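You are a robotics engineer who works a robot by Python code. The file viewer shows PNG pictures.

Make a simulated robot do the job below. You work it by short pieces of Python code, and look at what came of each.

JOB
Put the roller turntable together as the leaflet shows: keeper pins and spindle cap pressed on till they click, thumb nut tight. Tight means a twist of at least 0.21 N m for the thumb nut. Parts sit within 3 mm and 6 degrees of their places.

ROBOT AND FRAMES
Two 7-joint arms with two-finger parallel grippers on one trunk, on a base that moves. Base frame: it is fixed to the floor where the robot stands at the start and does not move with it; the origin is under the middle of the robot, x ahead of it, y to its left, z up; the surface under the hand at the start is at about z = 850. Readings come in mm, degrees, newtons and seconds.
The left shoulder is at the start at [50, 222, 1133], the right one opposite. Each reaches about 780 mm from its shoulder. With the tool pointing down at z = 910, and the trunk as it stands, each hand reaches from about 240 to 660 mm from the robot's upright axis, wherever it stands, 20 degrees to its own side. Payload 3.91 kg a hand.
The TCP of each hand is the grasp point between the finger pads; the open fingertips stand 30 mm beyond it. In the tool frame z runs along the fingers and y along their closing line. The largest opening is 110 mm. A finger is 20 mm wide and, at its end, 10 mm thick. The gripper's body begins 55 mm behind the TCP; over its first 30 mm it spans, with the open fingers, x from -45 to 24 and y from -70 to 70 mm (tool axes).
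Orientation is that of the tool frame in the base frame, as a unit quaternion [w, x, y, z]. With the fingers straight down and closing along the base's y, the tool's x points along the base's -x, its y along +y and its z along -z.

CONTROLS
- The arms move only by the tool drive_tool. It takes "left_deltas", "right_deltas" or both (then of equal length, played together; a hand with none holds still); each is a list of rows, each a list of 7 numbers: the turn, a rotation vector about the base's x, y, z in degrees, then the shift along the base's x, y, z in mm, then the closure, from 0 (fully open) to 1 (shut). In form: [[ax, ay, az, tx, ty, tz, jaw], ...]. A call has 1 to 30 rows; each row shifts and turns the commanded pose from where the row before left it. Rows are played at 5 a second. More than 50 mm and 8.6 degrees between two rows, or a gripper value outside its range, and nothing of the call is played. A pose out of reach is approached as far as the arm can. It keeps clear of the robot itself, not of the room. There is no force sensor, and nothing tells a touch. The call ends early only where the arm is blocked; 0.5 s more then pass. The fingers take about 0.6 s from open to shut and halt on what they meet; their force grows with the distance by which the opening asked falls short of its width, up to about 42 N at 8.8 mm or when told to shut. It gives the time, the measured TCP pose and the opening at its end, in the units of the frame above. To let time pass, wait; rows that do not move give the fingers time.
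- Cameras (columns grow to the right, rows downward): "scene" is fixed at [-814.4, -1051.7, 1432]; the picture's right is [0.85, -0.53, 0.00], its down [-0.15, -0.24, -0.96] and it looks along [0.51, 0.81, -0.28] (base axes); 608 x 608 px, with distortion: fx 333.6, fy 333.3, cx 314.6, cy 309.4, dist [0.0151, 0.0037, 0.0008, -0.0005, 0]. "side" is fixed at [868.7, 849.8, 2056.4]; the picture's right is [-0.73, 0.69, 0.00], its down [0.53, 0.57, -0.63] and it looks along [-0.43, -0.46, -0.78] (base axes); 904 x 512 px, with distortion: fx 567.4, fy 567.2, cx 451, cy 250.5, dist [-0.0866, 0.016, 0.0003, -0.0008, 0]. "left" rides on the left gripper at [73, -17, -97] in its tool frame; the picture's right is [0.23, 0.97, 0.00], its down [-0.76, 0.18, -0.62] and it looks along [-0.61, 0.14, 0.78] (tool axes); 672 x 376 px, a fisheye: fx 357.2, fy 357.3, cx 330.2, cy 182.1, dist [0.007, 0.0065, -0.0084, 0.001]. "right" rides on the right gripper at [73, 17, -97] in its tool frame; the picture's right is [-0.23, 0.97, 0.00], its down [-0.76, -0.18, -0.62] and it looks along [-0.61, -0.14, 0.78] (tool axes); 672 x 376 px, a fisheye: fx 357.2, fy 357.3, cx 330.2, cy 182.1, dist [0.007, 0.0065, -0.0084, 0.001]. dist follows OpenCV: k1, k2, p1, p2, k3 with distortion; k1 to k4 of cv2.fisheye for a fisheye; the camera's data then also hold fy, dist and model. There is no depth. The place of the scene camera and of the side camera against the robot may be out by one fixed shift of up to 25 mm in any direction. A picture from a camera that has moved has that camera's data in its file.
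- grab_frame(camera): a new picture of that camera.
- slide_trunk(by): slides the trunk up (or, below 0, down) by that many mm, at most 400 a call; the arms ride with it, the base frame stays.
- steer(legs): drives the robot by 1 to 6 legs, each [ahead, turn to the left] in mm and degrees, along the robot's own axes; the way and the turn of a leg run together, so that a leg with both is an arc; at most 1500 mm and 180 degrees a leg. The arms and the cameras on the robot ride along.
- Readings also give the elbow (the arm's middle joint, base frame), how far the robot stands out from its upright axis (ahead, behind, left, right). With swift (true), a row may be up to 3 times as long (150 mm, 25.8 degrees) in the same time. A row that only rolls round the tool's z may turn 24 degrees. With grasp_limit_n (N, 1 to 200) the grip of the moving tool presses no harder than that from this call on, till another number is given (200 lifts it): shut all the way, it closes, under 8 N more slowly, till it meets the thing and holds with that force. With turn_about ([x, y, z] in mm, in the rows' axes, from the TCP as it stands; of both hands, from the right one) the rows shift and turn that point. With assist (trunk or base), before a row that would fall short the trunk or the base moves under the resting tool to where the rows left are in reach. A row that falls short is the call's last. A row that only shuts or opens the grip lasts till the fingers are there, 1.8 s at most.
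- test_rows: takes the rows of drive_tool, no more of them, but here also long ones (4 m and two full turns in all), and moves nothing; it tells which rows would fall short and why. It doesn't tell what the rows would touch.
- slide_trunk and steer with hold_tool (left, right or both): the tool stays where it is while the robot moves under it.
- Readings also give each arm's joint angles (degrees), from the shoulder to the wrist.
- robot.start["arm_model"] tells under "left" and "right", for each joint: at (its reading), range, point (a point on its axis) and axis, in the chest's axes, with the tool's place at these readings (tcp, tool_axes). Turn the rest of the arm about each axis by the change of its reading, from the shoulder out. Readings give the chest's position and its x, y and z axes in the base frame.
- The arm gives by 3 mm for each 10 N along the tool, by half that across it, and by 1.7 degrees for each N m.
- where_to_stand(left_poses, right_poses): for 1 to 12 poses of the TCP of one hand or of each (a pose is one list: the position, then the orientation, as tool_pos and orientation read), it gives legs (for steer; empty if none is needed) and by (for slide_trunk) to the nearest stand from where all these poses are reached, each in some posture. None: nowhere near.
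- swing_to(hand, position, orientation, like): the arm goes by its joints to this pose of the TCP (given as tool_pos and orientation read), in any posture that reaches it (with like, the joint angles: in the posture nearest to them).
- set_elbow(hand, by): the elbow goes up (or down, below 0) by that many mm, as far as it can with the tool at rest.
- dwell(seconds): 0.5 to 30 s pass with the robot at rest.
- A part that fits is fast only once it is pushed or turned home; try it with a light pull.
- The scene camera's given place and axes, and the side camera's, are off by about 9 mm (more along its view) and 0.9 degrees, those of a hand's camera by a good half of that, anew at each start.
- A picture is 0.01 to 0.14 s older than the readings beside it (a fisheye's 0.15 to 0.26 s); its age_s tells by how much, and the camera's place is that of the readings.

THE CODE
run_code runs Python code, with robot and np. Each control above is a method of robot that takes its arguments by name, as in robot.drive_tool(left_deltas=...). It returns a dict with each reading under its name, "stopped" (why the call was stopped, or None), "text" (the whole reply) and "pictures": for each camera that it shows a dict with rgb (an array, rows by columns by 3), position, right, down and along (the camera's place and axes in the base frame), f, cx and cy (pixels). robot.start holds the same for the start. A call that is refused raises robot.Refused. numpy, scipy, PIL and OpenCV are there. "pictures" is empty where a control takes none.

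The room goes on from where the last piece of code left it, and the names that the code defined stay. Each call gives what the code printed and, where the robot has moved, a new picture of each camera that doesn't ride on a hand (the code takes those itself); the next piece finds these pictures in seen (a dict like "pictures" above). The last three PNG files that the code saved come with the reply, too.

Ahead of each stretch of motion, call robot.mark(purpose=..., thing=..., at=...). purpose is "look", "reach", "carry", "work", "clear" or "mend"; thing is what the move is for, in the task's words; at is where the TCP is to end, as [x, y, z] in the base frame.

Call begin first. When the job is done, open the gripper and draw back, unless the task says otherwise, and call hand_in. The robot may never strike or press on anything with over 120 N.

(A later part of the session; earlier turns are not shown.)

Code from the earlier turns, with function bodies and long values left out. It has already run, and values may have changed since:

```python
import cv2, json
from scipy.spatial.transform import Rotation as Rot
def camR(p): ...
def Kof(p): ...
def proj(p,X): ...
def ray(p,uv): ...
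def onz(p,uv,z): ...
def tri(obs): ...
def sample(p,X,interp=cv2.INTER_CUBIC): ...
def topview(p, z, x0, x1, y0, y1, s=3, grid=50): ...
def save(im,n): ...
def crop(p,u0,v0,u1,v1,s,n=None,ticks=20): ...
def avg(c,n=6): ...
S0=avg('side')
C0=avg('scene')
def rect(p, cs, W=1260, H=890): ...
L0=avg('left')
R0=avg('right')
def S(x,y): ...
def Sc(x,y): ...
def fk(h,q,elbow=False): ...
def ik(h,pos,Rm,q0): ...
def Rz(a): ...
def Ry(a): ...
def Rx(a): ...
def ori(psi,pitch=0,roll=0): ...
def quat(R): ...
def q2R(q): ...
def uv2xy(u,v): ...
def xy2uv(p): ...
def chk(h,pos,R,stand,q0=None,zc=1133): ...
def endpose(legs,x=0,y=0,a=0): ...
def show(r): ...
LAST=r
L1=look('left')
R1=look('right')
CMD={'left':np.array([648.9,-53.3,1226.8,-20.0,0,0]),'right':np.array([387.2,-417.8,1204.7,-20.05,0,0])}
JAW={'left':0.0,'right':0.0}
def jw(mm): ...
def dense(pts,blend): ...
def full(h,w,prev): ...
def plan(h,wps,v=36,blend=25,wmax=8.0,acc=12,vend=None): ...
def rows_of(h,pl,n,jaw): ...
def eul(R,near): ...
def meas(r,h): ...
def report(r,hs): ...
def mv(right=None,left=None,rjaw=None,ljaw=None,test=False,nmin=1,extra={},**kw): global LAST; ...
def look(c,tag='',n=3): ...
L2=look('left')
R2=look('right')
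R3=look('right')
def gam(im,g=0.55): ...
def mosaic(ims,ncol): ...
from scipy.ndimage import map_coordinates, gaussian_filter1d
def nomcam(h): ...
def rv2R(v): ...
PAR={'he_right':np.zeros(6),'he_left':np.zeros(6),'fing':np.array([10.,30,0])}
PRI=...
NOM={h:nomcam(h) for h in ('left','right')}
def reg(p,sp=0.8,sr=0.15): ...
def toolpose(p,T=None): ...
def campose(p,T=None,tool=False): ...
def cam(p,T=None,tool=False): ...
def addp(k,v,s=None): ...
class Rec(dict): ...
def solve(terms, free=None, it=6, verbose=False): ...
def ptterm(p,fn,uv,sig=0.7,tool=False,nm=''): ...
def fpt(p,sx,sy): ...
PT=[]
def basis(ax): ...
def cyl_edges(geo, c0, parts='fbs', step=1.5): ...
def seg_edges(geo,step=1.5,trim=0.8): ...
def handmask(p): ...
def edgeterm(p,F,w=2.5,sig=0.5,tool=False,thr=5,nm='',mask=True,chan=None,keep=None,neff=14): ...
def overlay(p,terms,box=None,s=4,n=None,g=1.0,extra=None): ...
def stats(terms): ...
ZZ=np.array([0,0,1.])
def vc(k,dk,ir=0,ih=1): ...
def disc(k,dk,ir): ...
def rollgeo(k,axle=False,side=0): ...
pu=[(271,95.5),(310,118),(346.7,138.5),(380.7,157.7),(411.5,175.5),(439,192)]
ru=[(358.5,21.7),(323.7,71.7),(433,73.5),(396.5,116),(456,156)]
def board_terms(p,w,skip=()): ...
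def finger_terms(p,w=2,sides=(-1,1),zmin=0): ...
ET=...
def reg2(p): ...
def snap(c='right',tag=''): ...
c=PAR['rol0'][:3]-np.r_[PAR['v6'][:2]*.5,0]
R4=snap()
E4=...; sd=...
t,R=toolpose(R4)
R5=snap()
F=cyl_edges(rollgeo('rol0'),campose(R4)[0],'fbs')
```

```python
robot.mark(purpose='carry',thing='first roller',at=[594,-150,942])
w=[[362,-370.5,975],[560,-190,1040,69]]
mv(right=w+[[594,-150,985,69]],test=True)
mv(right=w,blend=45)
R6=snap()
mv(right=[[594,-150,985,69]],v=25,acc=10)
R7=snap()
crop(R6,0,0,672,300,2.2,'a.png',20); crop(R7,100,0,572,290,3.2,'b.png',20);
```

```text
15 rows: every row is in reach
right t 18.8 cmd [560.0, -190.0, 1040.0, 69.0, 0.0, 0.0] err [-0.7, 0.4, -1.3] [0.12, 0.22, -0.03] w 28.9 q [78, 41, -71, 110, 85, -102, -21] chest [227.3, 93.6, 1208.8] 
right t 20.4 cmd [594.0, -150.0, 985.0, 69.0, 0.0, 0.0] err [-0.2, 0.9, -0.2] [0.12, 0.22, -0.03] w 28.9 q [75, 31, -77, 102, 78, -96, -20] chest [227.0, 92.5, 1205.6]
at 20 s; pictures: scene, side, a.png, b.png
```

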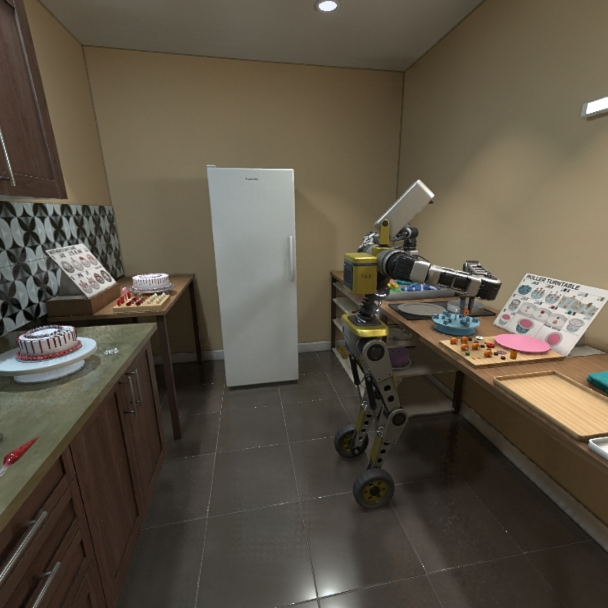

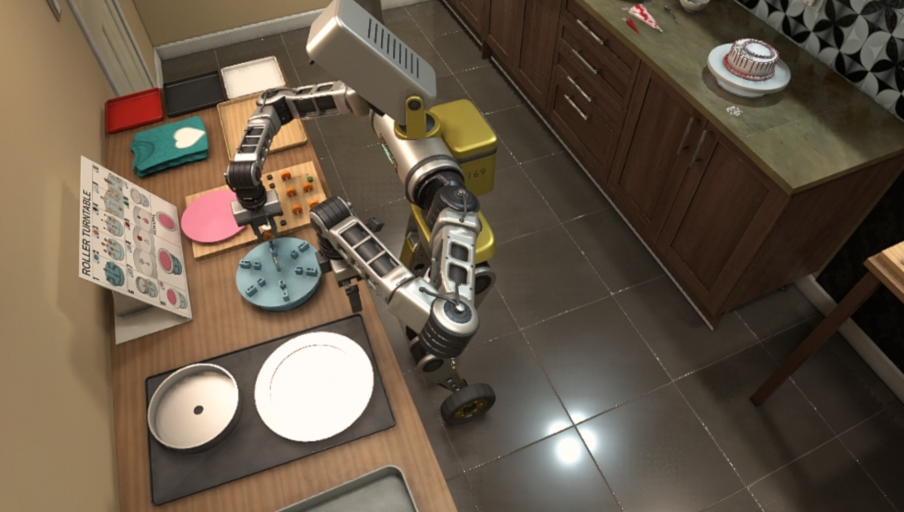

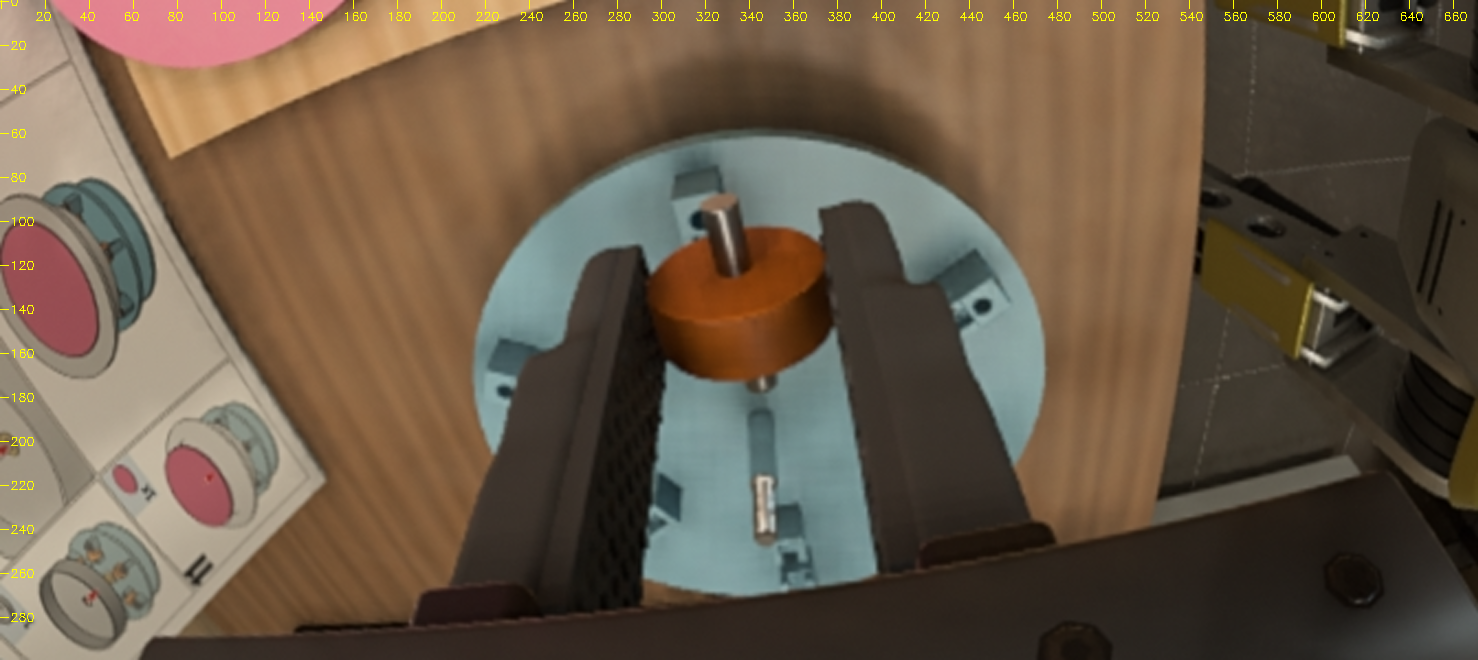

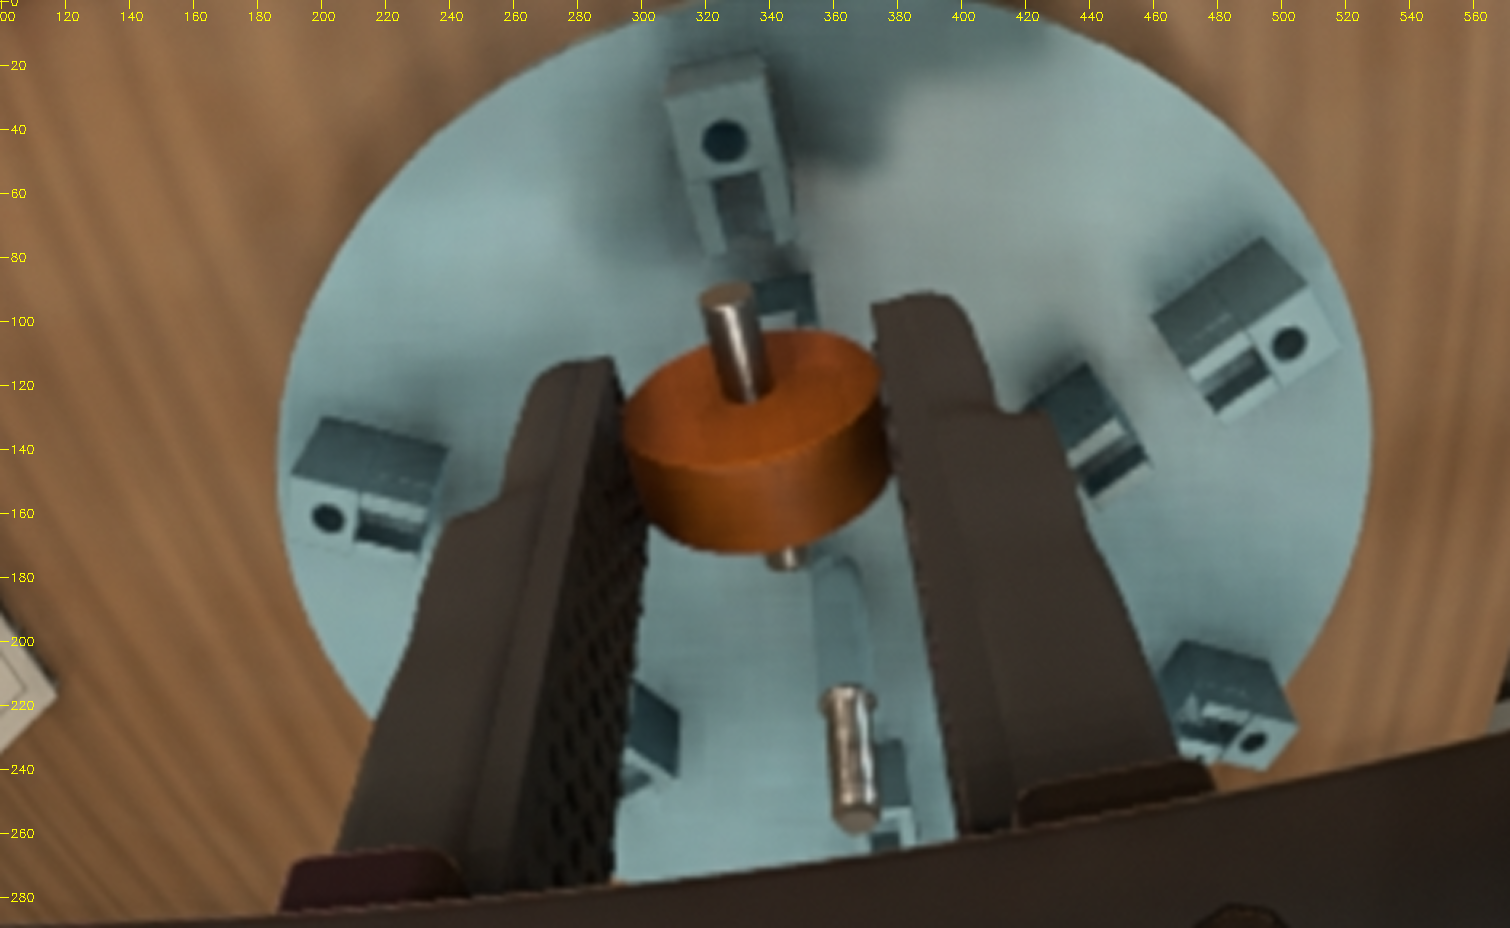

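```python
def P7(x,y): return (100+x/3.2-.35,y/3.2-.35)
addp('base',[620,-84,902,9],[30,30,30,10]); addp('bD',[92,3.3,19,110],[10,1,5,10]); addp('blk',[78,99,51,64,7.5,3.5,88,54],[5,5,5,5,2,1,5,5]); addp('spD',[4,58,30],[1,8,8])
def bp(T,k,r,t,h):
    b=T['base']; a=np.radians(b[3]+60*k); c,s=np.cos(a),np.sin(a); return np.array([b[0]+r*c-t*s,b[1]+r*s+t*c,b[2]+h])
def holeT(k): return lambda T:bp(T,k,T['bD'][0],0,T['bD'][2])
BP=[]
for p,k,uv in [(R7,4,P7(724,141)),(R7,3,P7(1290,344)),(R7,5,P7(328,519)),(R7,2,P7(1253,741)),(R6,3,(983/2.2-.3,306/2.2-.3)),(R6,5,(505/2.2-.3,391/2.2-.3)),
               (L0,3,(211.7,80)),(L0,2,(289,123.5)),(L0,1,(288,191)),(L0,0,(228,215)),(L1,0,(324,61.5)),(L1,5,(248,45.5)),(L2,2,(102.5,56.5))]:
    BP.append(ptterm(p,holeT(k),uv,nm='hole%d'%k))
for p,uv in [(R7,P7(856,820)),(L0,(210,177)),(R1,(654.5,69.7)),(L2,(55,139)),(S0,S(1068,630)),(C0,Sc(897,265))]:
    BP.append(ptterm(p,lambda T:bp(T,0,0,0,T['spD'][1]),uv,1.0,nm='sp'))
BP.append(ptterm(R7,lambda T:bp(T,3,T['blk'][1],-T['blk'][4],0),P7(1264,237),nm='c1'))
BP.append(ptterm(R7,lambda T:bp(T,3,T['blk'][1],-T['blk'][4],T['bD'][2]),P7(1307,287),nm='c2'))
PT=[f for f in PT if f.nm[1] not in('h186','h126','h66','h6','spT')]
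def tie(fn,sig):
    f=lambda T:np.atleast_1d(fn(T))/sig; f.c=10; f.sig=sig; f.nm=(-1,'tie'); return f
TIES=[tie(lambda T,i=i:T['rol%d'%i][2]-T['rol0'][2],.1) for i in range(1,6)]+[tie(lambda T,i=i:T['pin%d'%i][2]-T['pin0'][2],.1) for i in range(1,6)]
for w in (5,3,2):
    ET=sum([board_terms(p,min(w,3) if p is not R4 else w) for p in (R0,R1,R2,R3,R4)],[])+sum([finger_terms(p,2) for p in (R0,R2,R3,R4,R7)],[])
    sd=solve(PT+BP+ET+TIES,it=3)
stats(ET); stats(BP)
for k in ['base','bD','blk','spD','he_right','he_left','fing','rol0','rolD','pin0','pinD']: print(k,PAR[k],sd[k])
q=cam(R7); b=PAR['base']; zt=b[2]+PAR['bD'][2]
def loc(k,X): 
    d=Rz(-(b[3]+60*k))@(X-b[:3]); return d
for nm,k,xy in [('o in corner',3,(1188,372)),('o in far',3,(1220,418)),('slot end a',3,(1253,354)),('slot end b',3,(1268,376)),('i outer',3,(1119,419)),('i outer far',3,(1153,466)),('o4 a',4,(666,96)),('o4 b',4,(767,78)),('o4 in',4,(706,256)),('slot4',4,(711,180)),('slot4',4,(762,171))]:
    print(nm,loc(k,onz(q,P7(*xy),zt)))
```

```text
{1: (1041, 0.2), 3: (701, 0.14), 5: (1155, 0.19), 6: (844, 0.16), 9: (620, 0.17), 12: (79, 1.24)}
{12: (14, 0.35), 11: (4, 0.17), 0: (10, 0.11), 2: (4, 0.53), 4: (4, 0.27), 3: (2, 0.54), 7: (2, 0.3), 8: (2, 0.05)}
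base [620.15 -82.36 899.18   8.92] [0.58 0.75 1.45 0.15]
bD [ 93.64   3.3   20.37 110.  ] [ 0.46  1.    0.99 10.  ]
blk [ 78.   101.43  51.    64.    -5.99   3.5   88.    54.  ] [5.   0.62 5.   5.   0.51 1.   5.   5.  ]
spD [ 4.   61.03 30.  ] [1.  1.2 8. ]
he_right [-7.77 -3.    8.91  0.62  0.05 -0.17] [0.19 0.2  0.35 0.07 0.08 0.06]
he_left [-0.4   0.96 -2.63  0.22  0.32 -0.41] [2.15 2.43 1.81 0.28 0.32 0.22]
fing [ 9.6  29.96  0.69] [0.07 0.3  0.05]
rol0 [ 362.2  -370.09  880.31   69.14] [0.34 0.34 0.77 0.51]
rolD [14.55  5.67  2.5  18.  ] [0.06 0.05 3.   3.  ]
pin0 [ 445.27 -428.53  873.47] [0.48 0.35 0.81]
pinD [8.39 8.07] [0.05 0.2 ]
o in corner [77.27  6.36 20.37]
o in far [77.3  -4.77 20.37]
slot end a [87.73  2.01 20.37]
slot end b [87.87 -3.28 20.37]
i outer [63.67  6.51 20.37]
i outer far [63.41 -5.17 20.37]
o4 a [101.71   5.98  20.37]
o4 b [101.15  -7.8   20.37]
o4 in [77.28  6.31 20.37]
slot4 [88.41  2.91 20.37]
slot4 [88.17 -4.27 20.37]
at 20 s; pictures: none, as the robot has not moved
```

```python
addp('blk',[77.3,101.4,50.5,63.5,6.3,3.1,88,53],[2,2,3,2,1,1,2,3])
def block_segs(k,c0,inner=True):
    cl=Rz(-(PAR['base'][3]+60*k))@(c0-PAR['base'][:3])
    def geo(T):
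        ro0,ro1,ri0,ri1,wb,ws,rs,ris=T['blk']; H=T['bD'][2]; S_=[]
        for r0,r1,isout in ([(ro0,ro1,1)]+([(ri0,ri1,0)] if inner else [])):
            for sg in (-1,1):
                if cl[1]*sg>7.5:
                    S_+=[[(r0,sg*wb,0),(r1,sg*wb,0)],[(r0,sg*wb,H),(r1,sg*wb,H)]]
            if isout:
                if cl[0]>104: S_+=[[(r1,-wb,0),(r1,wb,0)],[(r1,-wb,H),(r1,wb,H)]]
                for sg in (-1,1): S_+=[[(r0,sg*ws,H),(rs,sg*ws,H)]]
                S_+=[[(rs,-ws,H),(rs,ws,H)]]
            else:
                if cl[0]<48: S_+=[[(r0,-wb,0),(r0,wb,0)],[(r0,-wb,H),(r0,wb,H)]]
            lo,hi=(77.3,101.4) if isout else (50.5,63.5)
            for r,f in ((r0,cl[0]<lo),(r1,cl[0]>hi)):
                for sg in (-1,1):
                    if f!=(cl[1]*sg>6.3): S_+=[[(r,sg*wb,0),(r,sg*wb,H)]]
        S_=np.array(S_); b=T['base']; return S_@Rz(b[3]+60*k).T+b[:3]
    return geo
def addmask(p,X,tool=False,dil=7):
    if 'mask' not in p: p['mask']=handmask(p)
    m=np.zeros(p['mask'].shape,np.uint8); cv2.fillConvexPoly(m,cv2.convexHull(np.round(proj(cam(p,tool=tool),X)).astype(np.int32)),1)
    p['mask']|=cv2.dilate(m,np.ones((dil,dil),np.uint8))>0
def cylpts(A,B,r):
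    ax,e1,e2=basis(B-A); a=np.linspace(0,6.28,30)[:,None]; c=r*(np.cos(a)*e1+np.sin(a)*e2); return np.r_[A+c,B+c]
def base_terms(p,w,holes=range(6),blocks=range(6),spindle=True,deck=True,inner=True):
    c0=campose(p)[0]; out=[]
    for k in holes: out.append(edgeterm(p,cyl_edges(lambda T,k=k:(holeT(k)(T)-ZZ*.01,holeT(k)(T),T['bD'][1]),c0,'f',1),w,nm='hole%d'%k,thr=8))
    for k in blocks: out.append(edgeterm(p,seg_edges(block_segs(k,c0,inner),2.0,1.2),min(w,2),nm='blk%d'%k,thr=6,sig=.7))
    if deck: out.append(edgeterm(p,cyl_edges(lambda T:(T['base'][:3]-ZZ*.01,T['base'][:3],T['bD'][3]),c0,'f',4),w,nm='deck',neff=30))
    if spindle: out.append(edgeterm(p,cyl_edges(lambda T:(T['base'][:3],T['base'][:3]+ZZ*28,T['spD'][0]),c0,'s',2),w,nm='spin',thr=3))
    return [f for f in out if f]
def hroll(k,part=0):
    def g(T):
        h=T[k]; ax=rv2R([0,h[3],h[4]])@[1.,0,0]; d=T['rolD']; c=h[:3]
        if part==0: return c-ax*d[1],c+ax*d[1],d[0]
        return c+part*ax*d[1],c+part*ax*d[3],d[2]
    return g
def hroll_terms(p,k,w):
    c0=campose(p,tool=True)[0]
    out=[edgeterm(p,cyl_edges(hroll(k),c0,'obs',1),w,tool=True,mask=False,nm='hr',chan=lambda a:(a[...,0]-a[...,2]*1.0)/(a.sum(-1)+20)*400,neff=25),
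         edgeterm(p,cyl_edges(hroll(k,1),c0,'os',.7),w,tool=True,mask=False,nm='hax',thr=4),
         edgeterm(p,cyl_edges(hroll(k,-1),c0,'b',.5),w,tool=True,mask=False,nm='hax2',thr=4)]
    return [f for f in out if f]
def maskroll(p,k):
    for part in (0,1,-1): addmask(p,cylpts(*hroll(k,part)(PAR)),True)
addp('hr0',[1,0,25,0,0],[3,.3,3,1.5,.7]); PAR['rolD'][3]=16.5
qq=cam(R7,tool=True); print(onz(qq,P7(726,295),25),onz(qq,P7(788,568),25))
PAR['bD'][3]=np.linalg.norm(onz(cam(R7),P7(1372,430),PAR['base'][2])[:2]-PAR['base'][:2]); print(PAR['bD'])
for p in (R6,R7): maskroll(p,'hr0')
BP=[f for f in BP if f.nm[1] not in('c1','c2')]
for w in (5,3,2,1.5):
    EB=sum([base_terms(p,min(w,3)) for p in (R6,R7,L0,L1,L2,R1)],[]); EH=hroll_terms(R7,'hr0',w)+hroll_terms(R6,'hr0',w)
    ET=sum([board_terms(p,2) for p in (R0,R1,R2,R3,R4)],[])+sum([finger_terms(p,2) for p in (R0,R2,R3,R4)],[])
    sd=solve(PT+BP+ET+TIES+EB+EH,it=2)
stats(EB); stats(EH)
for k in ['base','bD','blk','spD','he_right','he_left','fing','rol0','rolD','pin0','pinD','hr0','v9','v11','v12']: print(k,PAR[k],sd[k])
overlay(R7,EB+EH,(170,0,540,280),4,'a.png');
```

```text
[16.16  0.28 25.  ] [-21.69  -0.6   25.  ]
[ 93.64   3.3   20.37 110.29]
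{11: (240, 0.21), 12: (411, 0.24), 0: (636, 0.22), 2: (317, 0.22), 4: (577, 0.19), 3: (635, 0.17)}
{12: (125, 0.3), 11: (124, 0.35)}
base [620.33 -82.17 899.42   8.9 ] [0.45 0.53 0.64 0.08]
bD [ 93.88   2.81  20.22 110.39] [0.2  0.04 0.12 0.23]
blk [ 77.02 101.76  48.74  63.09   6.96   3.44  88.68  53.  ] [0.25 0.23 0.16 0.26 0.06 0.13 0.28 3.  ]
spD [ 4.97 60.98 30.  ] [0.06 0.55 8.  ]
he_right [-7.6  -3.09  8.57  0.61  0.07 -0.24] [0.17 0.16 0.36 0.05 0.07 0.05]
he_left [-2.01  2.06 -4.68  0.19  0.58 -0.19] [0.87 1.13 0.82 0.11 0.11 0.11]
fing [ 9.63 30.01  0.84] [0.07 0.3  0.06]
rol0 [ 361.75 -370.26  880.8    69.21] [0.29 0.29 0.71 0.51]
rolD [14.47  5.75  2.88 16.98] [0.06 0.05 0.04 0.17]
pin0 [ 444.71 -428.54  874.01] [0.4  0.29 0.73]
pinD [8.38 8.05] [0.04 0.2 ]
hr0 [ 1.12  0.18 22.15  5.47  1.73] [0.33 0.08 0.6  0.56 0.24]
v9 [-0.4  -0.15  1.07  0.08  0.04 -0.04] [0.28 0.29 0.38 0.08 0.09 0.07]
v11 [-0.38 -0.54 -0.47  0.07  0.08  0.05] [0.36 0.35 0.37 0.09 0.08 0.07]
v12 [ 0.85  0.21  0.29  0.1   0.07 -0.  ] [0.37 0.36 0.35 0.08 0.07 0.07]
at 20 s; pictures: a.png
```

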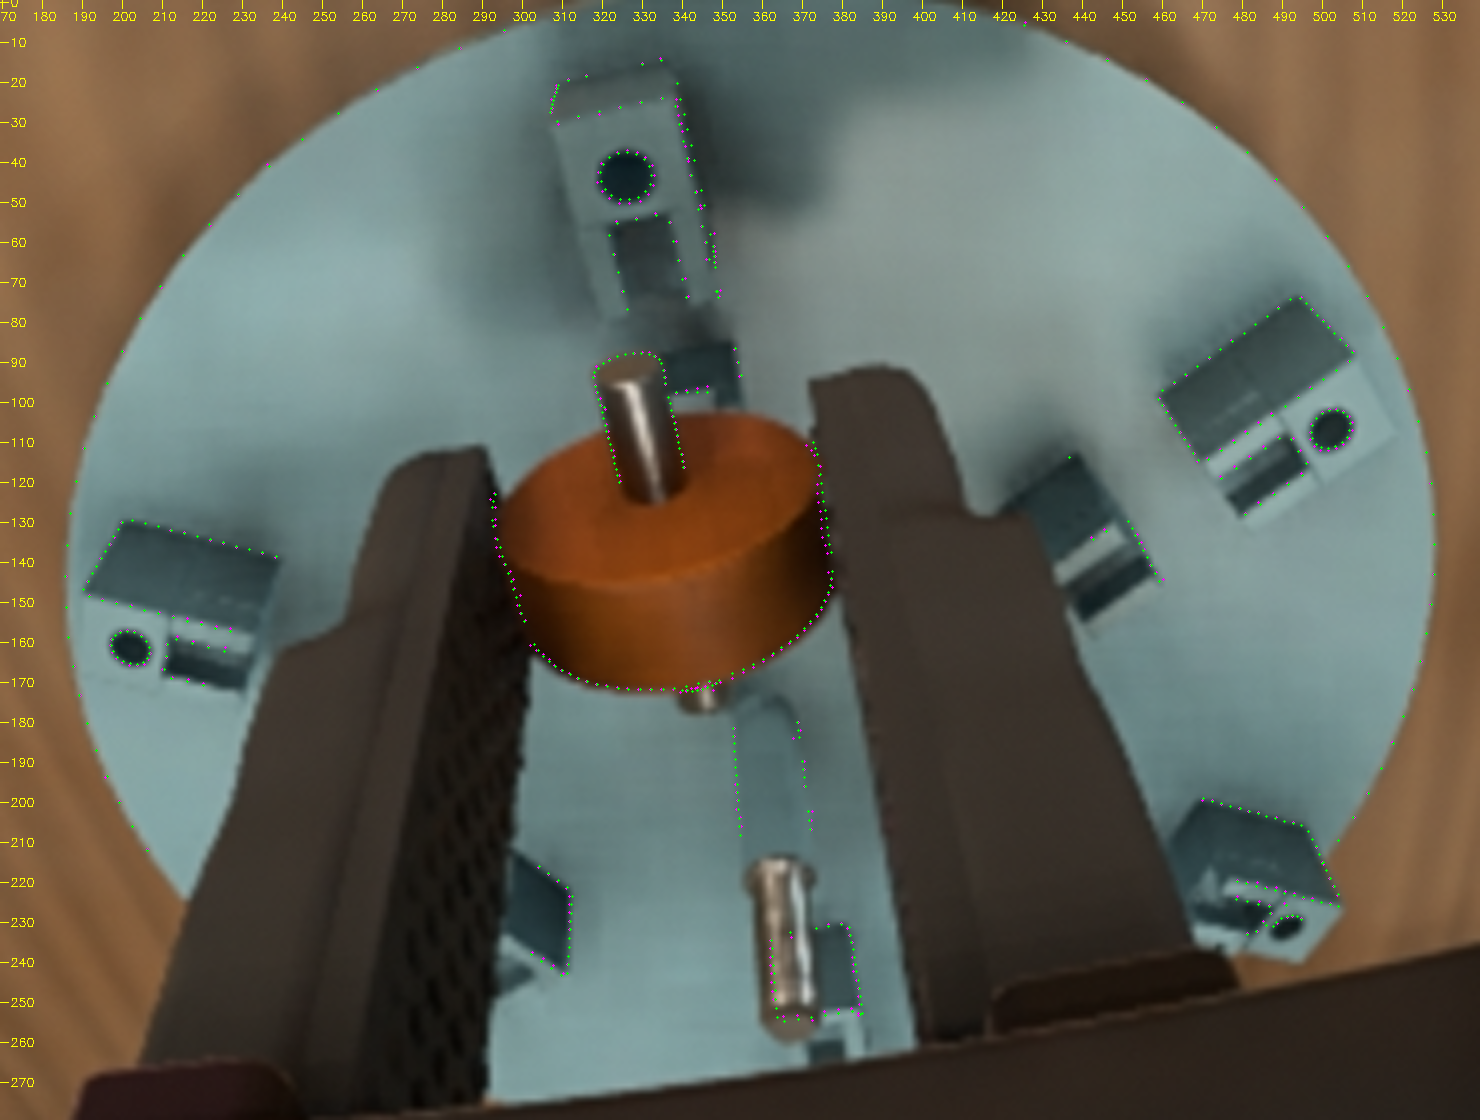

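```python
overlay(R4,ET,(130,60,420,280),5,'b.png');
addp('hr0',[-1.5,0,24.5,0,0],[3,.3,3,1.5,.7]); addp('rolD',[15,6,3,18],[.3,.3,.2,.3])
def hroll_terms(p,k,w):
    c0=campose(p,tool=True)[0]
    out=[edgeterm(p,cyl_edges(hroll(k),c0,'fb',1),w,tool=True,mask=False,nm='hr',neff=25,thr=3,keep=lambda X,uv:(np.abs(X[:,1])<12)&~((np.abs(uv[:,0]-330)<13)&(uv[:,1]<125))&~((np.abs(uv[:,0]-344)<10)&(uv[:,1]>160))),
         edgeterm(p,cyl_edges(hroll(k),c0,'s',1),w,tool=True,mask=False,nm='hr',neff=25,thr=3),
         edgeterm(p,cyl_edges(hroll(k,1),c0,'os',.7),w,tool=True,mask=False,nm='hax',thr=4),
         edgeterm(p,cyl_edges(hroll(k,-1),c0,'b',.5),w,tool=True,mask=False,nm='hax2',thr=4,keep=lambda X,uv:np.abs(X[:,1])<2.2)]
    return [f for f in out if f]
for w in (4,3,2,1.5):
    EH=hroll_terms(R7,'hr0',w); sd=solve(EH,free=['hr0','rolD'],it=3); print(PAR['hr0'],PAR['rolD'])
print(sd)
overlay(R7,EH,(280,75,400,190),9,'a.png');
```

```text
[-1.44 -0.16 24.46 -0.51  0.93] [14.98  5.75  2.94 17.99]
[-1.39 -0.24 24.36 -0.21  1.32] [14.9   5.74  2.95 18.01]
[-1.4  -0.24 24.35  0.09  1.43] [14.89  5.69  2.95 18.03]
[-1.37 -0.24 24.27  0.34  1.48] [14.85  5.66  2.95 18.08]
{'hr0': array([0.66, 0.14, 1.1 , 0.3 , 0.21]), 'rolD': array([0.15, 0.08, 0.06, 0.19])}
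at 20 s; pictures: b.png, a.png
```

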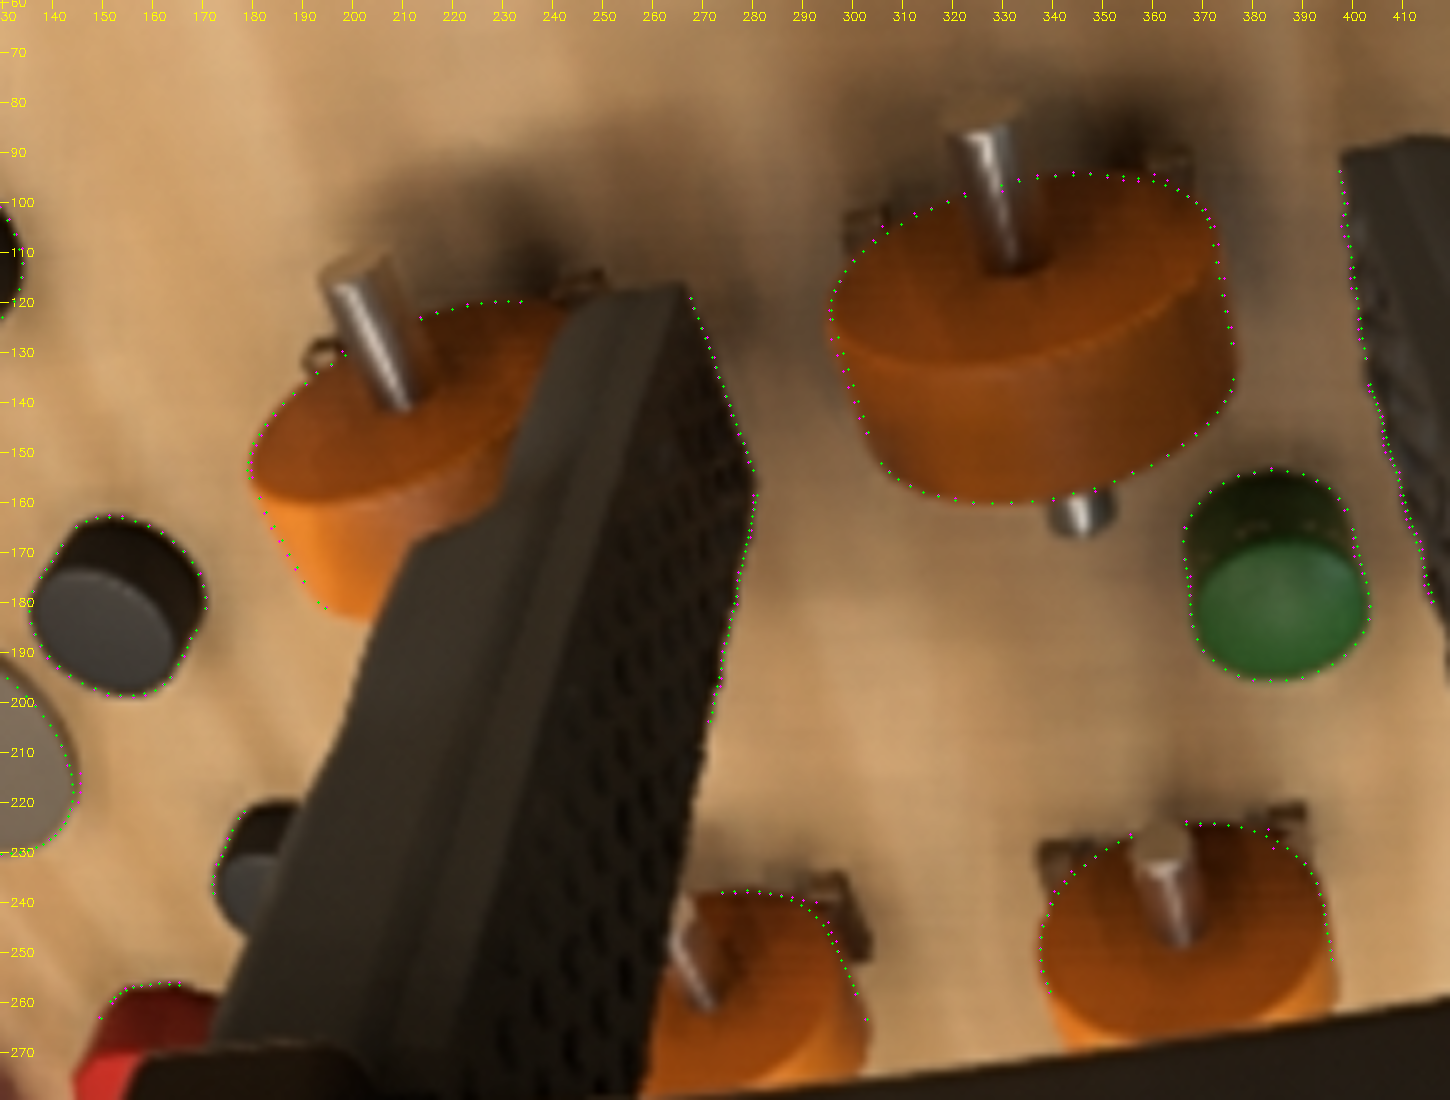

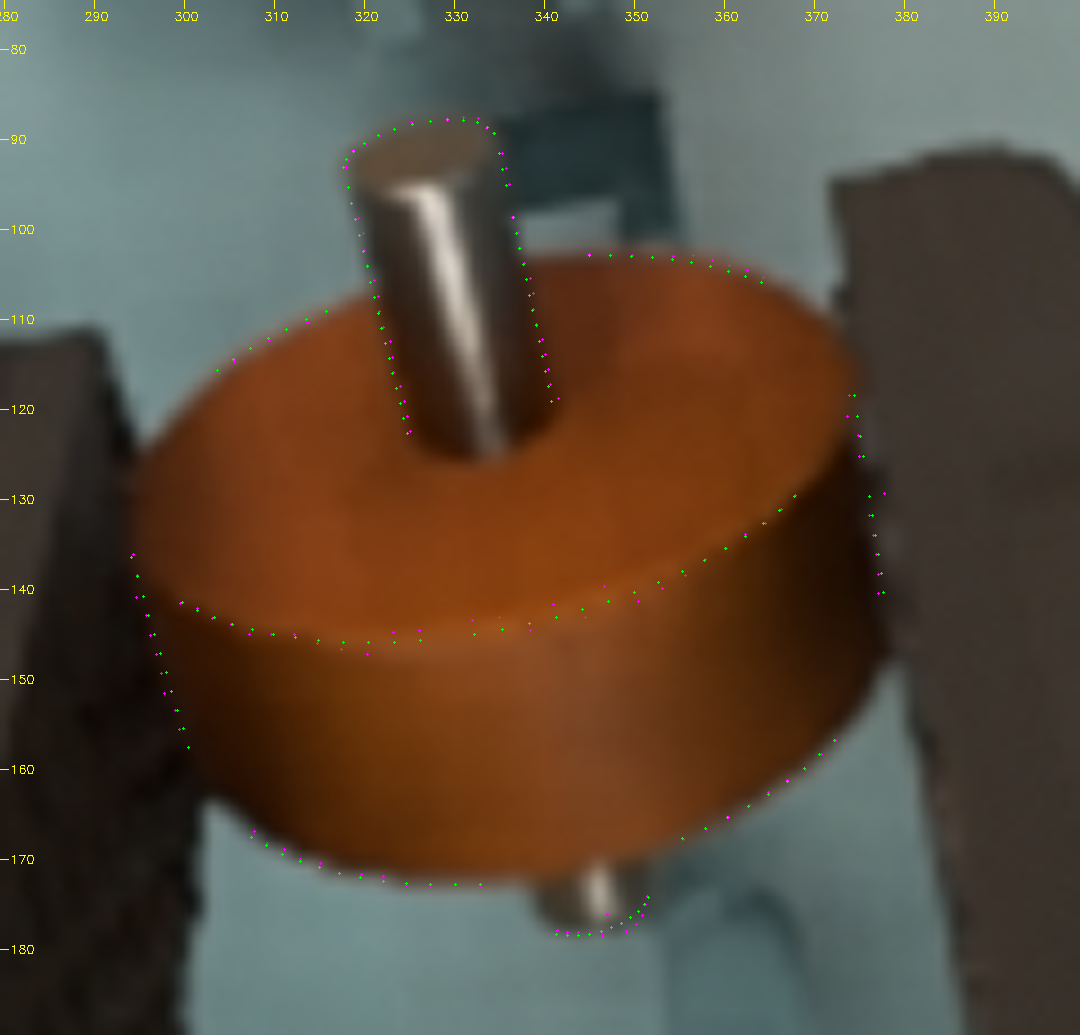

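```python
maskroll(R5,'hr0')
PRI['v10']=(PRI['v10'][0],np.array([3,3,3,.15,.15,.15])); PRI['v9']=(PRI['v9'][0],np.array([3,3,3,.15,.15,.15]))
for w in (6,4,2,1.5):
    E5=board_terms(R5,w,skip=('rol0',)); sd=solve(E5,free=['v10'],it=3); print(PAR['v10'],sd)
E4=board_terms(R4,1.5); print(solve(E4,free=['v9']),PAR['v9'],R4['e'],R5['e'],R4['age_s'],R5['age_s'])
overlay(R5,E5,None,2.2,'a.png')
n7=robot.grab_frame(camera='right'); print(n7['text']); d=np.abs(n7['pictures']['right']['rgb'].astype(float)-R7['rgb']); print(d.mean(),d.max())
```

```text
[-0.02 -1.08 -1.55 -0.01  0.09  0.05] {'v10': array([0.08, 0.13, 0.14, 0.07, 0.07, 0.06])}
[-0.05 -1.1  -1.57 -0.03  0.13  0.07] {'v10': array([0.08, 0.14, 0.14, 0.07, 0.07, 0.06])}
[-0.06 -1.1  -1.57 -0.03  0.13  0.07] {'v10': array([0.07, 0.14, 0.14, 0.07, 0.07, 0.06])}
[-0.06 -1.1  -1.56 -0.03  0.13  0.07] {'v10': array([0.07, 0.14, 0.14, 0.07, 0.07, 0.06])}
{'v9': array([0.06, 0.1 , 0.13, 0.06, 0.06, 0.04])} [-0.41 -0.33  1.35  0.06  0.18  0.05] (array([-1.94,  0.07, -0.4 ]), array([ 0.05, -1.58,  0.6 ]), array([ 0.09,  0.07, -0.02]), array([ 0.03,  0.09, -0.07])) (array([-0.8, -0.1, -0.4]), array([-0.3 , -1.75,  1.4 ]), array([-0.07,  0.09,  0.08]), array([-0.02,  0.02, -0.  ])) 0.167 0.166
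taken
1.956832045761567 8.0
at 20 s; pictures: a.png
```

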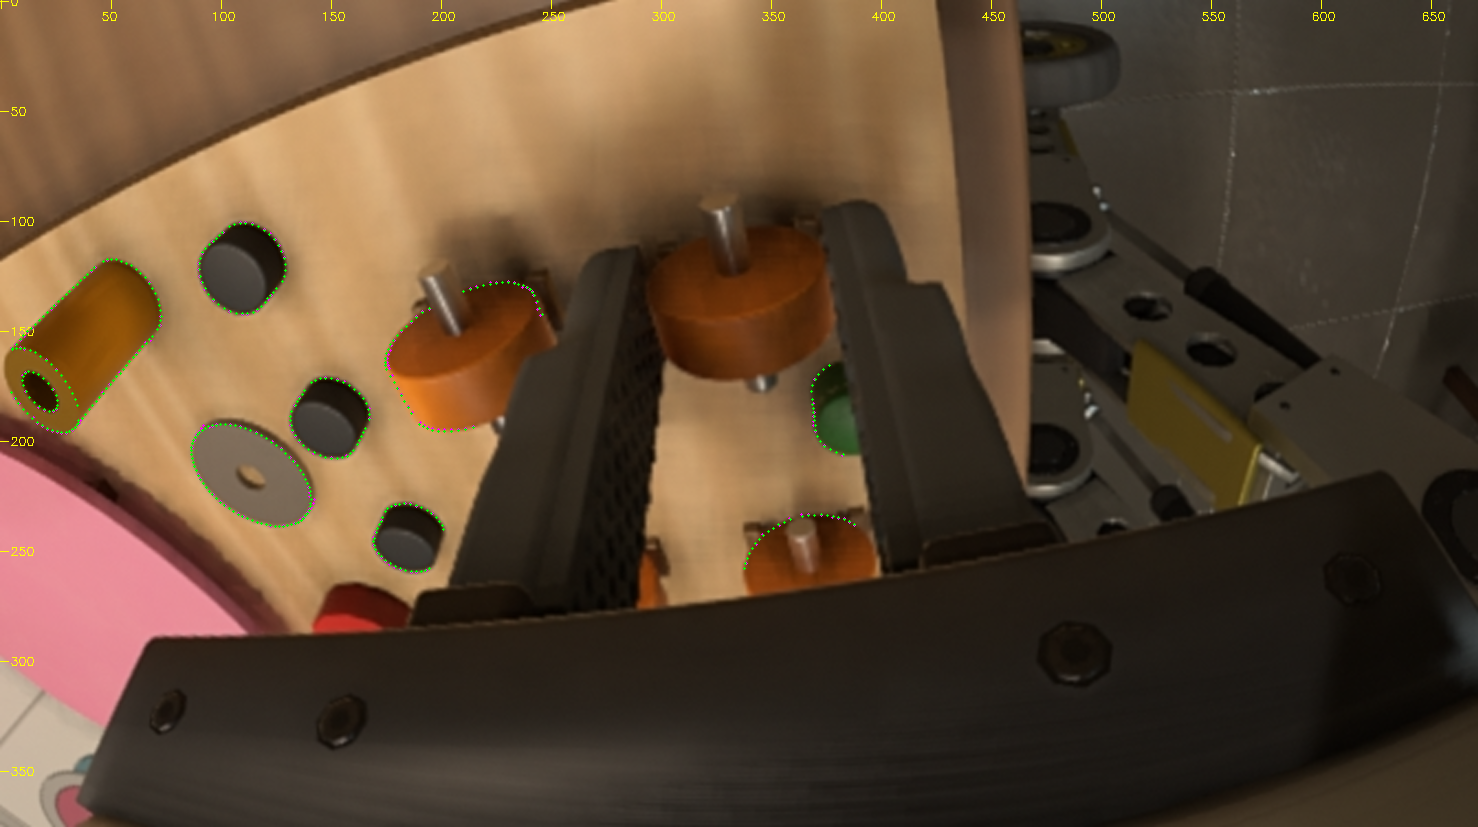

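```python
def lagprior(p,dirv,k=2.5):
    d=np.array(dirv,float); d/=np.linalg.norm(d); e1,e2,r1,r2=p['e']
    PRI['v%d'%p['id']]=(np.r_[(e1+e2)*.25-k*d,(r1+r2)*.3],np.r_[.6+np.abs(d)*1.0,.13,.13,.3])
lagprior(R2,[-19,33,-135]); lagprior(R3,[-12,19,-95]); lagprior(R4,[0,0,-1]); lagprior(R6,[198,180,65]); lagprior(R7,[34,40,-55]); lagprior(L2,[-69,265,-107]); lagprior(R1,[0,0,1],.5); lagprior(L1,[0,0,1],.5)
PRI['v10']=(np.r_[-.3,-.5,.3,0,0,0],np.array([.5]*3+[.11]*3))
def allfit(more=[],it=3): return solve(PT+BP+ET+E5+TIES+EB+EH+more,it=it)
ET=sum([board_terms(p,2) for p in (R0,R1,R2,R3,R4)],[])+sum([finger_terms(p,2) for p in (R0,R2,R3,R4)],[])
link=tie(lambda T:(toolpose(R5,T)[0]+toolpose(R5,T)[1]@T['hr0'][:3]-T['rol0'][:3])[2],.3)
sd=allfit([link])
for k in ['base','bD','blk','he_right','fing','rol0','rolD','pin0','hr0','v1','v5','v6','v9','v10','v11','v12']: print(k,PAR[k],sd[k])
_mv=mv
def mv(right=None,left=None,rjaw=None,ljaw=None,test=False,nmin=1,extra={},rest=0,**kw):
    global LAST
    W={'right':right,'left':left}; J={'right':rjaw,'left':ljaw}
    if test: return _mv(right,left,rjaw,ljaw,True,nmin,extra,**kw)
    hs=[h for h in W if W[h] is not None or J[h] is not None]
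    pls={h:(plan(h,W[h],**kw) if W[h] is not None else None) for h in hs}
    n=max([nmin]+[int(np.ceil(p[3][-1])) for p in pls.values() if p is not None])
    RR={h:rows_of(h,pls[h],n,J[h] if not np.isscalar(J[h]) else [(0,J[h])]) for h in hs}
    RR={h:(r_+[[0.]*6+[r_[-1][6]]]*rest,np.vstack([Q]+[Q[-1:]]*rest)) for h,(r_,Q) in RR.items()}; n+=rest
    for i in range(0,n,30):
        r=robot.drive_tool(**{h+'_deltas':RR[h][0][i:i+30] for h in hs},**extra); LAST=r
        for h in hs: CMD[h]=RR[h][1][min(i+30,n)].copy(); JAW[h]=RR[h][0][min(i+30,n)-1][6]
        if r['stopped']:
            report(r,hs); print(r['text']); raise RuntimeError('stopped')
    report(r,hs); return r
def tcp_for(X,psi,hloc): return X-ori(psi)@hloc
psi=PAR['base'][3]+60-0.0
t=tcp_for(bp(PAR,4,70,0,20+15+4),psi,PAR['hr0'][:3]); print(t)
```

```text
base [618.53 -84.57 901.62   8.93] [0.75 0.83 0.83 0.11]
bD [ 93.26   2.79  20.06 109.65] [0.26 0.04 0.12 0.3 ]
blk [ 76.5  101.07  48.42  62.67   6.92   3.43  88.11  53.  ] [0.29 0.29 0.18 0.28 0.06 0.13 0.32 3.  ]
he_right [-7.58 -3.01  8.58  0.61  0.06 -0.19] [0.18 0.18 0.36 0.06 0.07 0.06]
fing [ 9.62 29.99  0.84] [0.07 0.3  0.06]
rol0 [ 361.5  -370.54  883.67   69.26] [0.3  0.31 0.71 0.5 ]
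rolD [14.52  5.57  2.91 17.9 ] [0.05 0.04 0.06 0.11]
pin0 [ 443.63 -428.36  877.22] [0.42 0.31 0.74]
hr0 [-0.44 -0.01 22.63  0.77  1.51] [0.26 0.07 0.51 0.29 0.22]
v1 [-0.18 -0.43  0.09  0.01 -0.01 -0.02] [0.49 0.49 0.57 0.1  0.1  0.08]
v5 [ 1.06 -1.65  0.04 -0.15  0.09 -0.07] [0.38 0.4  0.49 0.09 0.1  0.08]
v6 [-1.28 -0.09 -0.8   0.03  0.07  0.11] [0.29 0.32 0.4  0.08 0.09 0.08]
v9 [-0.39 -0.03  3.1   0.07  0.06  0.01] [0.28 0.3  0.43 0.08 0.09 0.09]
v10 [-0.09 -0.8   0.32 -0.02  0.03  0.03] [0.28 0.3  0.41 0.08 0.08 0.08]
v11 [-1.5  -1.99  0.03  0.11  0.06  0.14] [0.58 0.55 0.54 0.11 0.1  0.12]
v12 [-0.45 -1.39  1.3   0.1   0.1   0.08] [0.61 0.59 0.54 0.08 0.08 0.11]
[ 593.19 -150.3   963.25]
at 20 s; pictures: none, as the robot has not moved
```

```python
TIES+=[tie(lambda T:(T['blk'][0]+T['blk'][3])/2-70,.15),tie(lambda T:np.linalg.norm(T['pin5'][:2]-T['pin0'][:2])-200,.3)]
sd=allfit([link])
for k in ['base','bD','blk','rol0','rolD','hr0']: print(k,PAR[k],sd[k])
t=tcp_for(bp(PAR,4,70,0,20+15+4),psi,PAR['hr0'][:3]); print(t)
mv(right=[list(t)+[psi]],v=12,acc=6,rest=2)
R8=snap(); maskroll(R8,'hr0')
for w in (4,2,1.5):
    E8=base_terms(R8,w); solve(E8,free=['v%d'%R8['id']],it=3)
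sd=allfit([link]+E8); stats(E8)
for k in ['base','bD','blk','rol0','rolD','hr0','v%d'%R8['id']]: print(k,PAR[k],sd[k])
def inbase(p,k,hloc):
    t,R=toolpose(p); X=t+R@hloc; b=PAR['base']; return Rz(-(b[3]+60*k))@(X-b[:3])
print('roller r,t,h',inbase(R8,4,PAR['hr0'][:3]),[inbase(R8,4,hroll('hr0',s)(PAR)[1]) for s in (1,-1)],R8['e'])
overlay(R8,E8,(150,0,560,280),3.6,'a.png');
```

```text
base [619.01 -83.95 901.15   8.93] [0.65 0.67 0.75 0.11]
bD [ 93.49   2.79  20.11 109.92] [0.2  0.04 0.12 0.23]
blk [ 76.82 101.32  48.54  62.97   6.94   3.44  88.33  53.  ] [0.2  0.23 0.16 0.2  0.06 0.13 0.28 3.  ]
rol0 [ 361.51 -370.52  883.51   69.28] [0.29 0.31 0.62 0.5 ]
rolD [14.52  5.58  2.91 17.93] [0.04 0.04 0.06 0.11]
hr0 [-0.51 -0.01 22.75  0.85  1.47] [0.23 0.07 0.48 0.29 0.22]
[ 593.64 -149.75  962.89]
right t 21.7 cmd [593.6, -149.7, 962.9, 68.9, 0.0, 0.0] err [-0.3, 1.2, -1.4] [0.12, 0.22, 0.04] w 28.9 q [73, 31, -79, 102, 76, -94, -20] chest [226.9, 92.5, 1205.6] 
{13: (334, 0.2)}
base [619.27 -83.09 900.37   8.92] [0.46 0.5  0.6  0.08]
bD [ 93.59   2.91  20.16 110.06] [0.17 0.03 0.1  0.2 ]
blk [ 76.87 101.49  48.67  63.05   6.96   3.45  88.51  53.  ] [0.17 0.2  0.14 0.17 0.05 0.11 0.22 3.  ]
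rol0 [ 361.45 -370.39  883.38   69.33] [0.28 0.3  0.61 0.5 ]
rolD [14.52  5.58  2.91 17.94] [0.04 0.04 0.06 0.11]
hr0 [-0.52 -0.03 22.76  0.88  1.42] [0.23 0.06 0.48 0.29 0.22]
v13 [ 0.36 -0.76  0.09  0.06  0.09  0.1 ] [0.38 0.37 0.38 0.08 0.07 0.08]
roller r,t,h [71.46  0.67 39.86] [array([89.4 ,  0.25, 40.13]), array([53.53,  1.08, 39.59])] (array([-0.34,  1.25, -1.39]), array([ 1.47, -1.15,  0.01]), array([0.12, 0.22, 0.04]), array([0.02, 0.13, 0.01]))
at 22 s; pictures: scene, side, a.png
```

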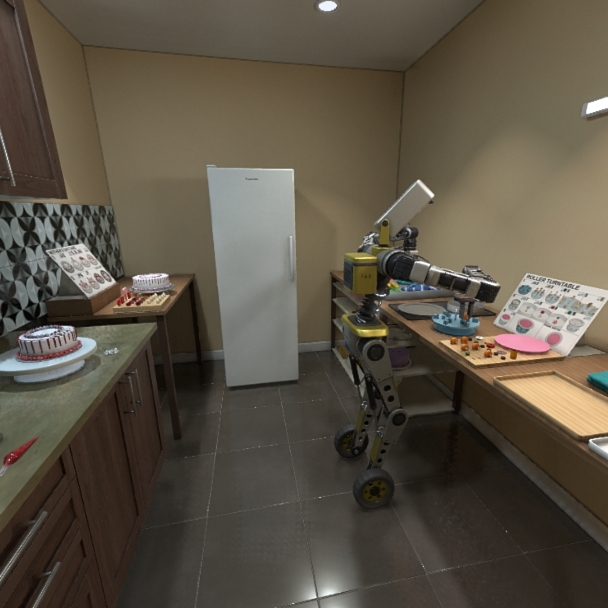

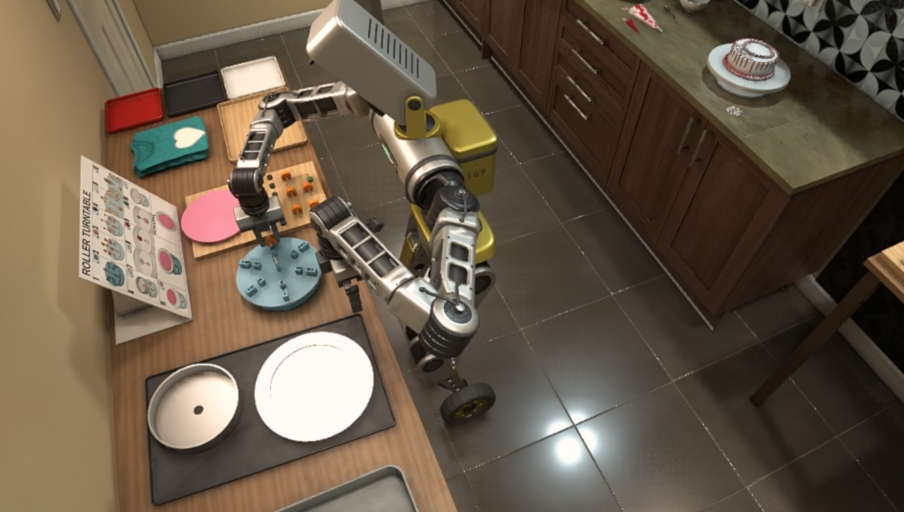

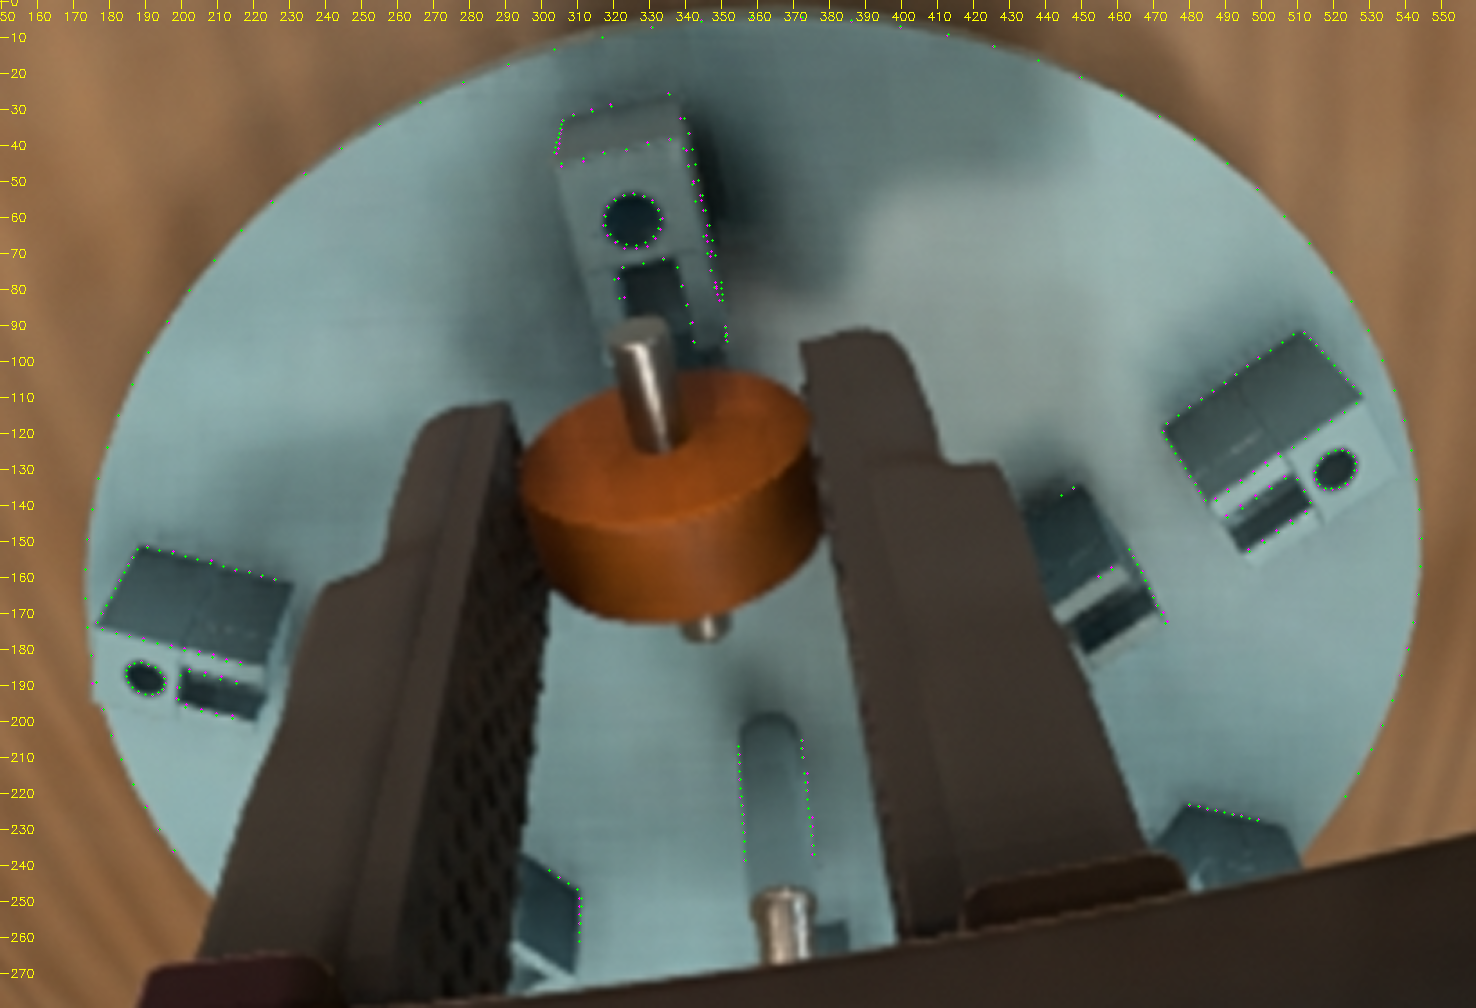

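```python
def roll_state(p,k,hk):
    c=inbase(p,k,PAR[hk][:3]); a,b=[inbase(p,k,hroll(hk,s)(PAR)[1]) for s in (1,-1)]
    d=a-b; d*=np.sign(d[0]); return c,np.degrees(np.arctan2(d[1],d[0])),np.degrees(np.arctan2(d[2],d[0]))
def corr(p,k,hk,h):
    c,yaw,pit=roll_state(p,k,hk); d=Rz(PAR['base'][3]+60*k)@(np.array([70,0,h])-c)
    return list(CMD['right'][:3]+d)+[CMD['right'][3]-yaw]
g=corr(R8,4,'hr0',24.5)
mv(right=[[g[0],g[1],CMD['right'][2]-2,g[3]],g],v=5,acc=3,blend=1,rest=2,nmin=5)
R9=snap(); maskroll(R9,'hr0')
def locate(p,ws=(4,2,1.5),fn=None,**k):
    for w in ws:
        E=(fn or base_terms)(p,w,**k); solve(E,free=['v%d'%p['id']],it=3)
    stats(E); return E
E9=locate(R9); print(PAR['v%d'%R9['id']],roll_state(R9,4,'hr0'))
overlay(R9,E9+hroll_terms(R9,'hr0',2),(250,30,420,200),6,'a.png');
```

```text
right t 23.2 cmd [593.6, -148.1, 947.5, 70.2, 0.0, 0.0] err [1.0, -0.9, 0.1] [0.09, 0.07, -0.19] w 28.9 q [71, 31, -80, 101, 75, -93, -22] chest [226.9, 92.5, 1205.6] 
{14: (301, 0.24)}
[ 1.65 -0.91  0.4   0.09  0.06 -0.2 ] (array([69.66,  1.26, 24.81]), np.float64(-0.29669117910764015), np.float64(0.8112708045012821))
at 23 s; pictures: scene, side, a.png
```

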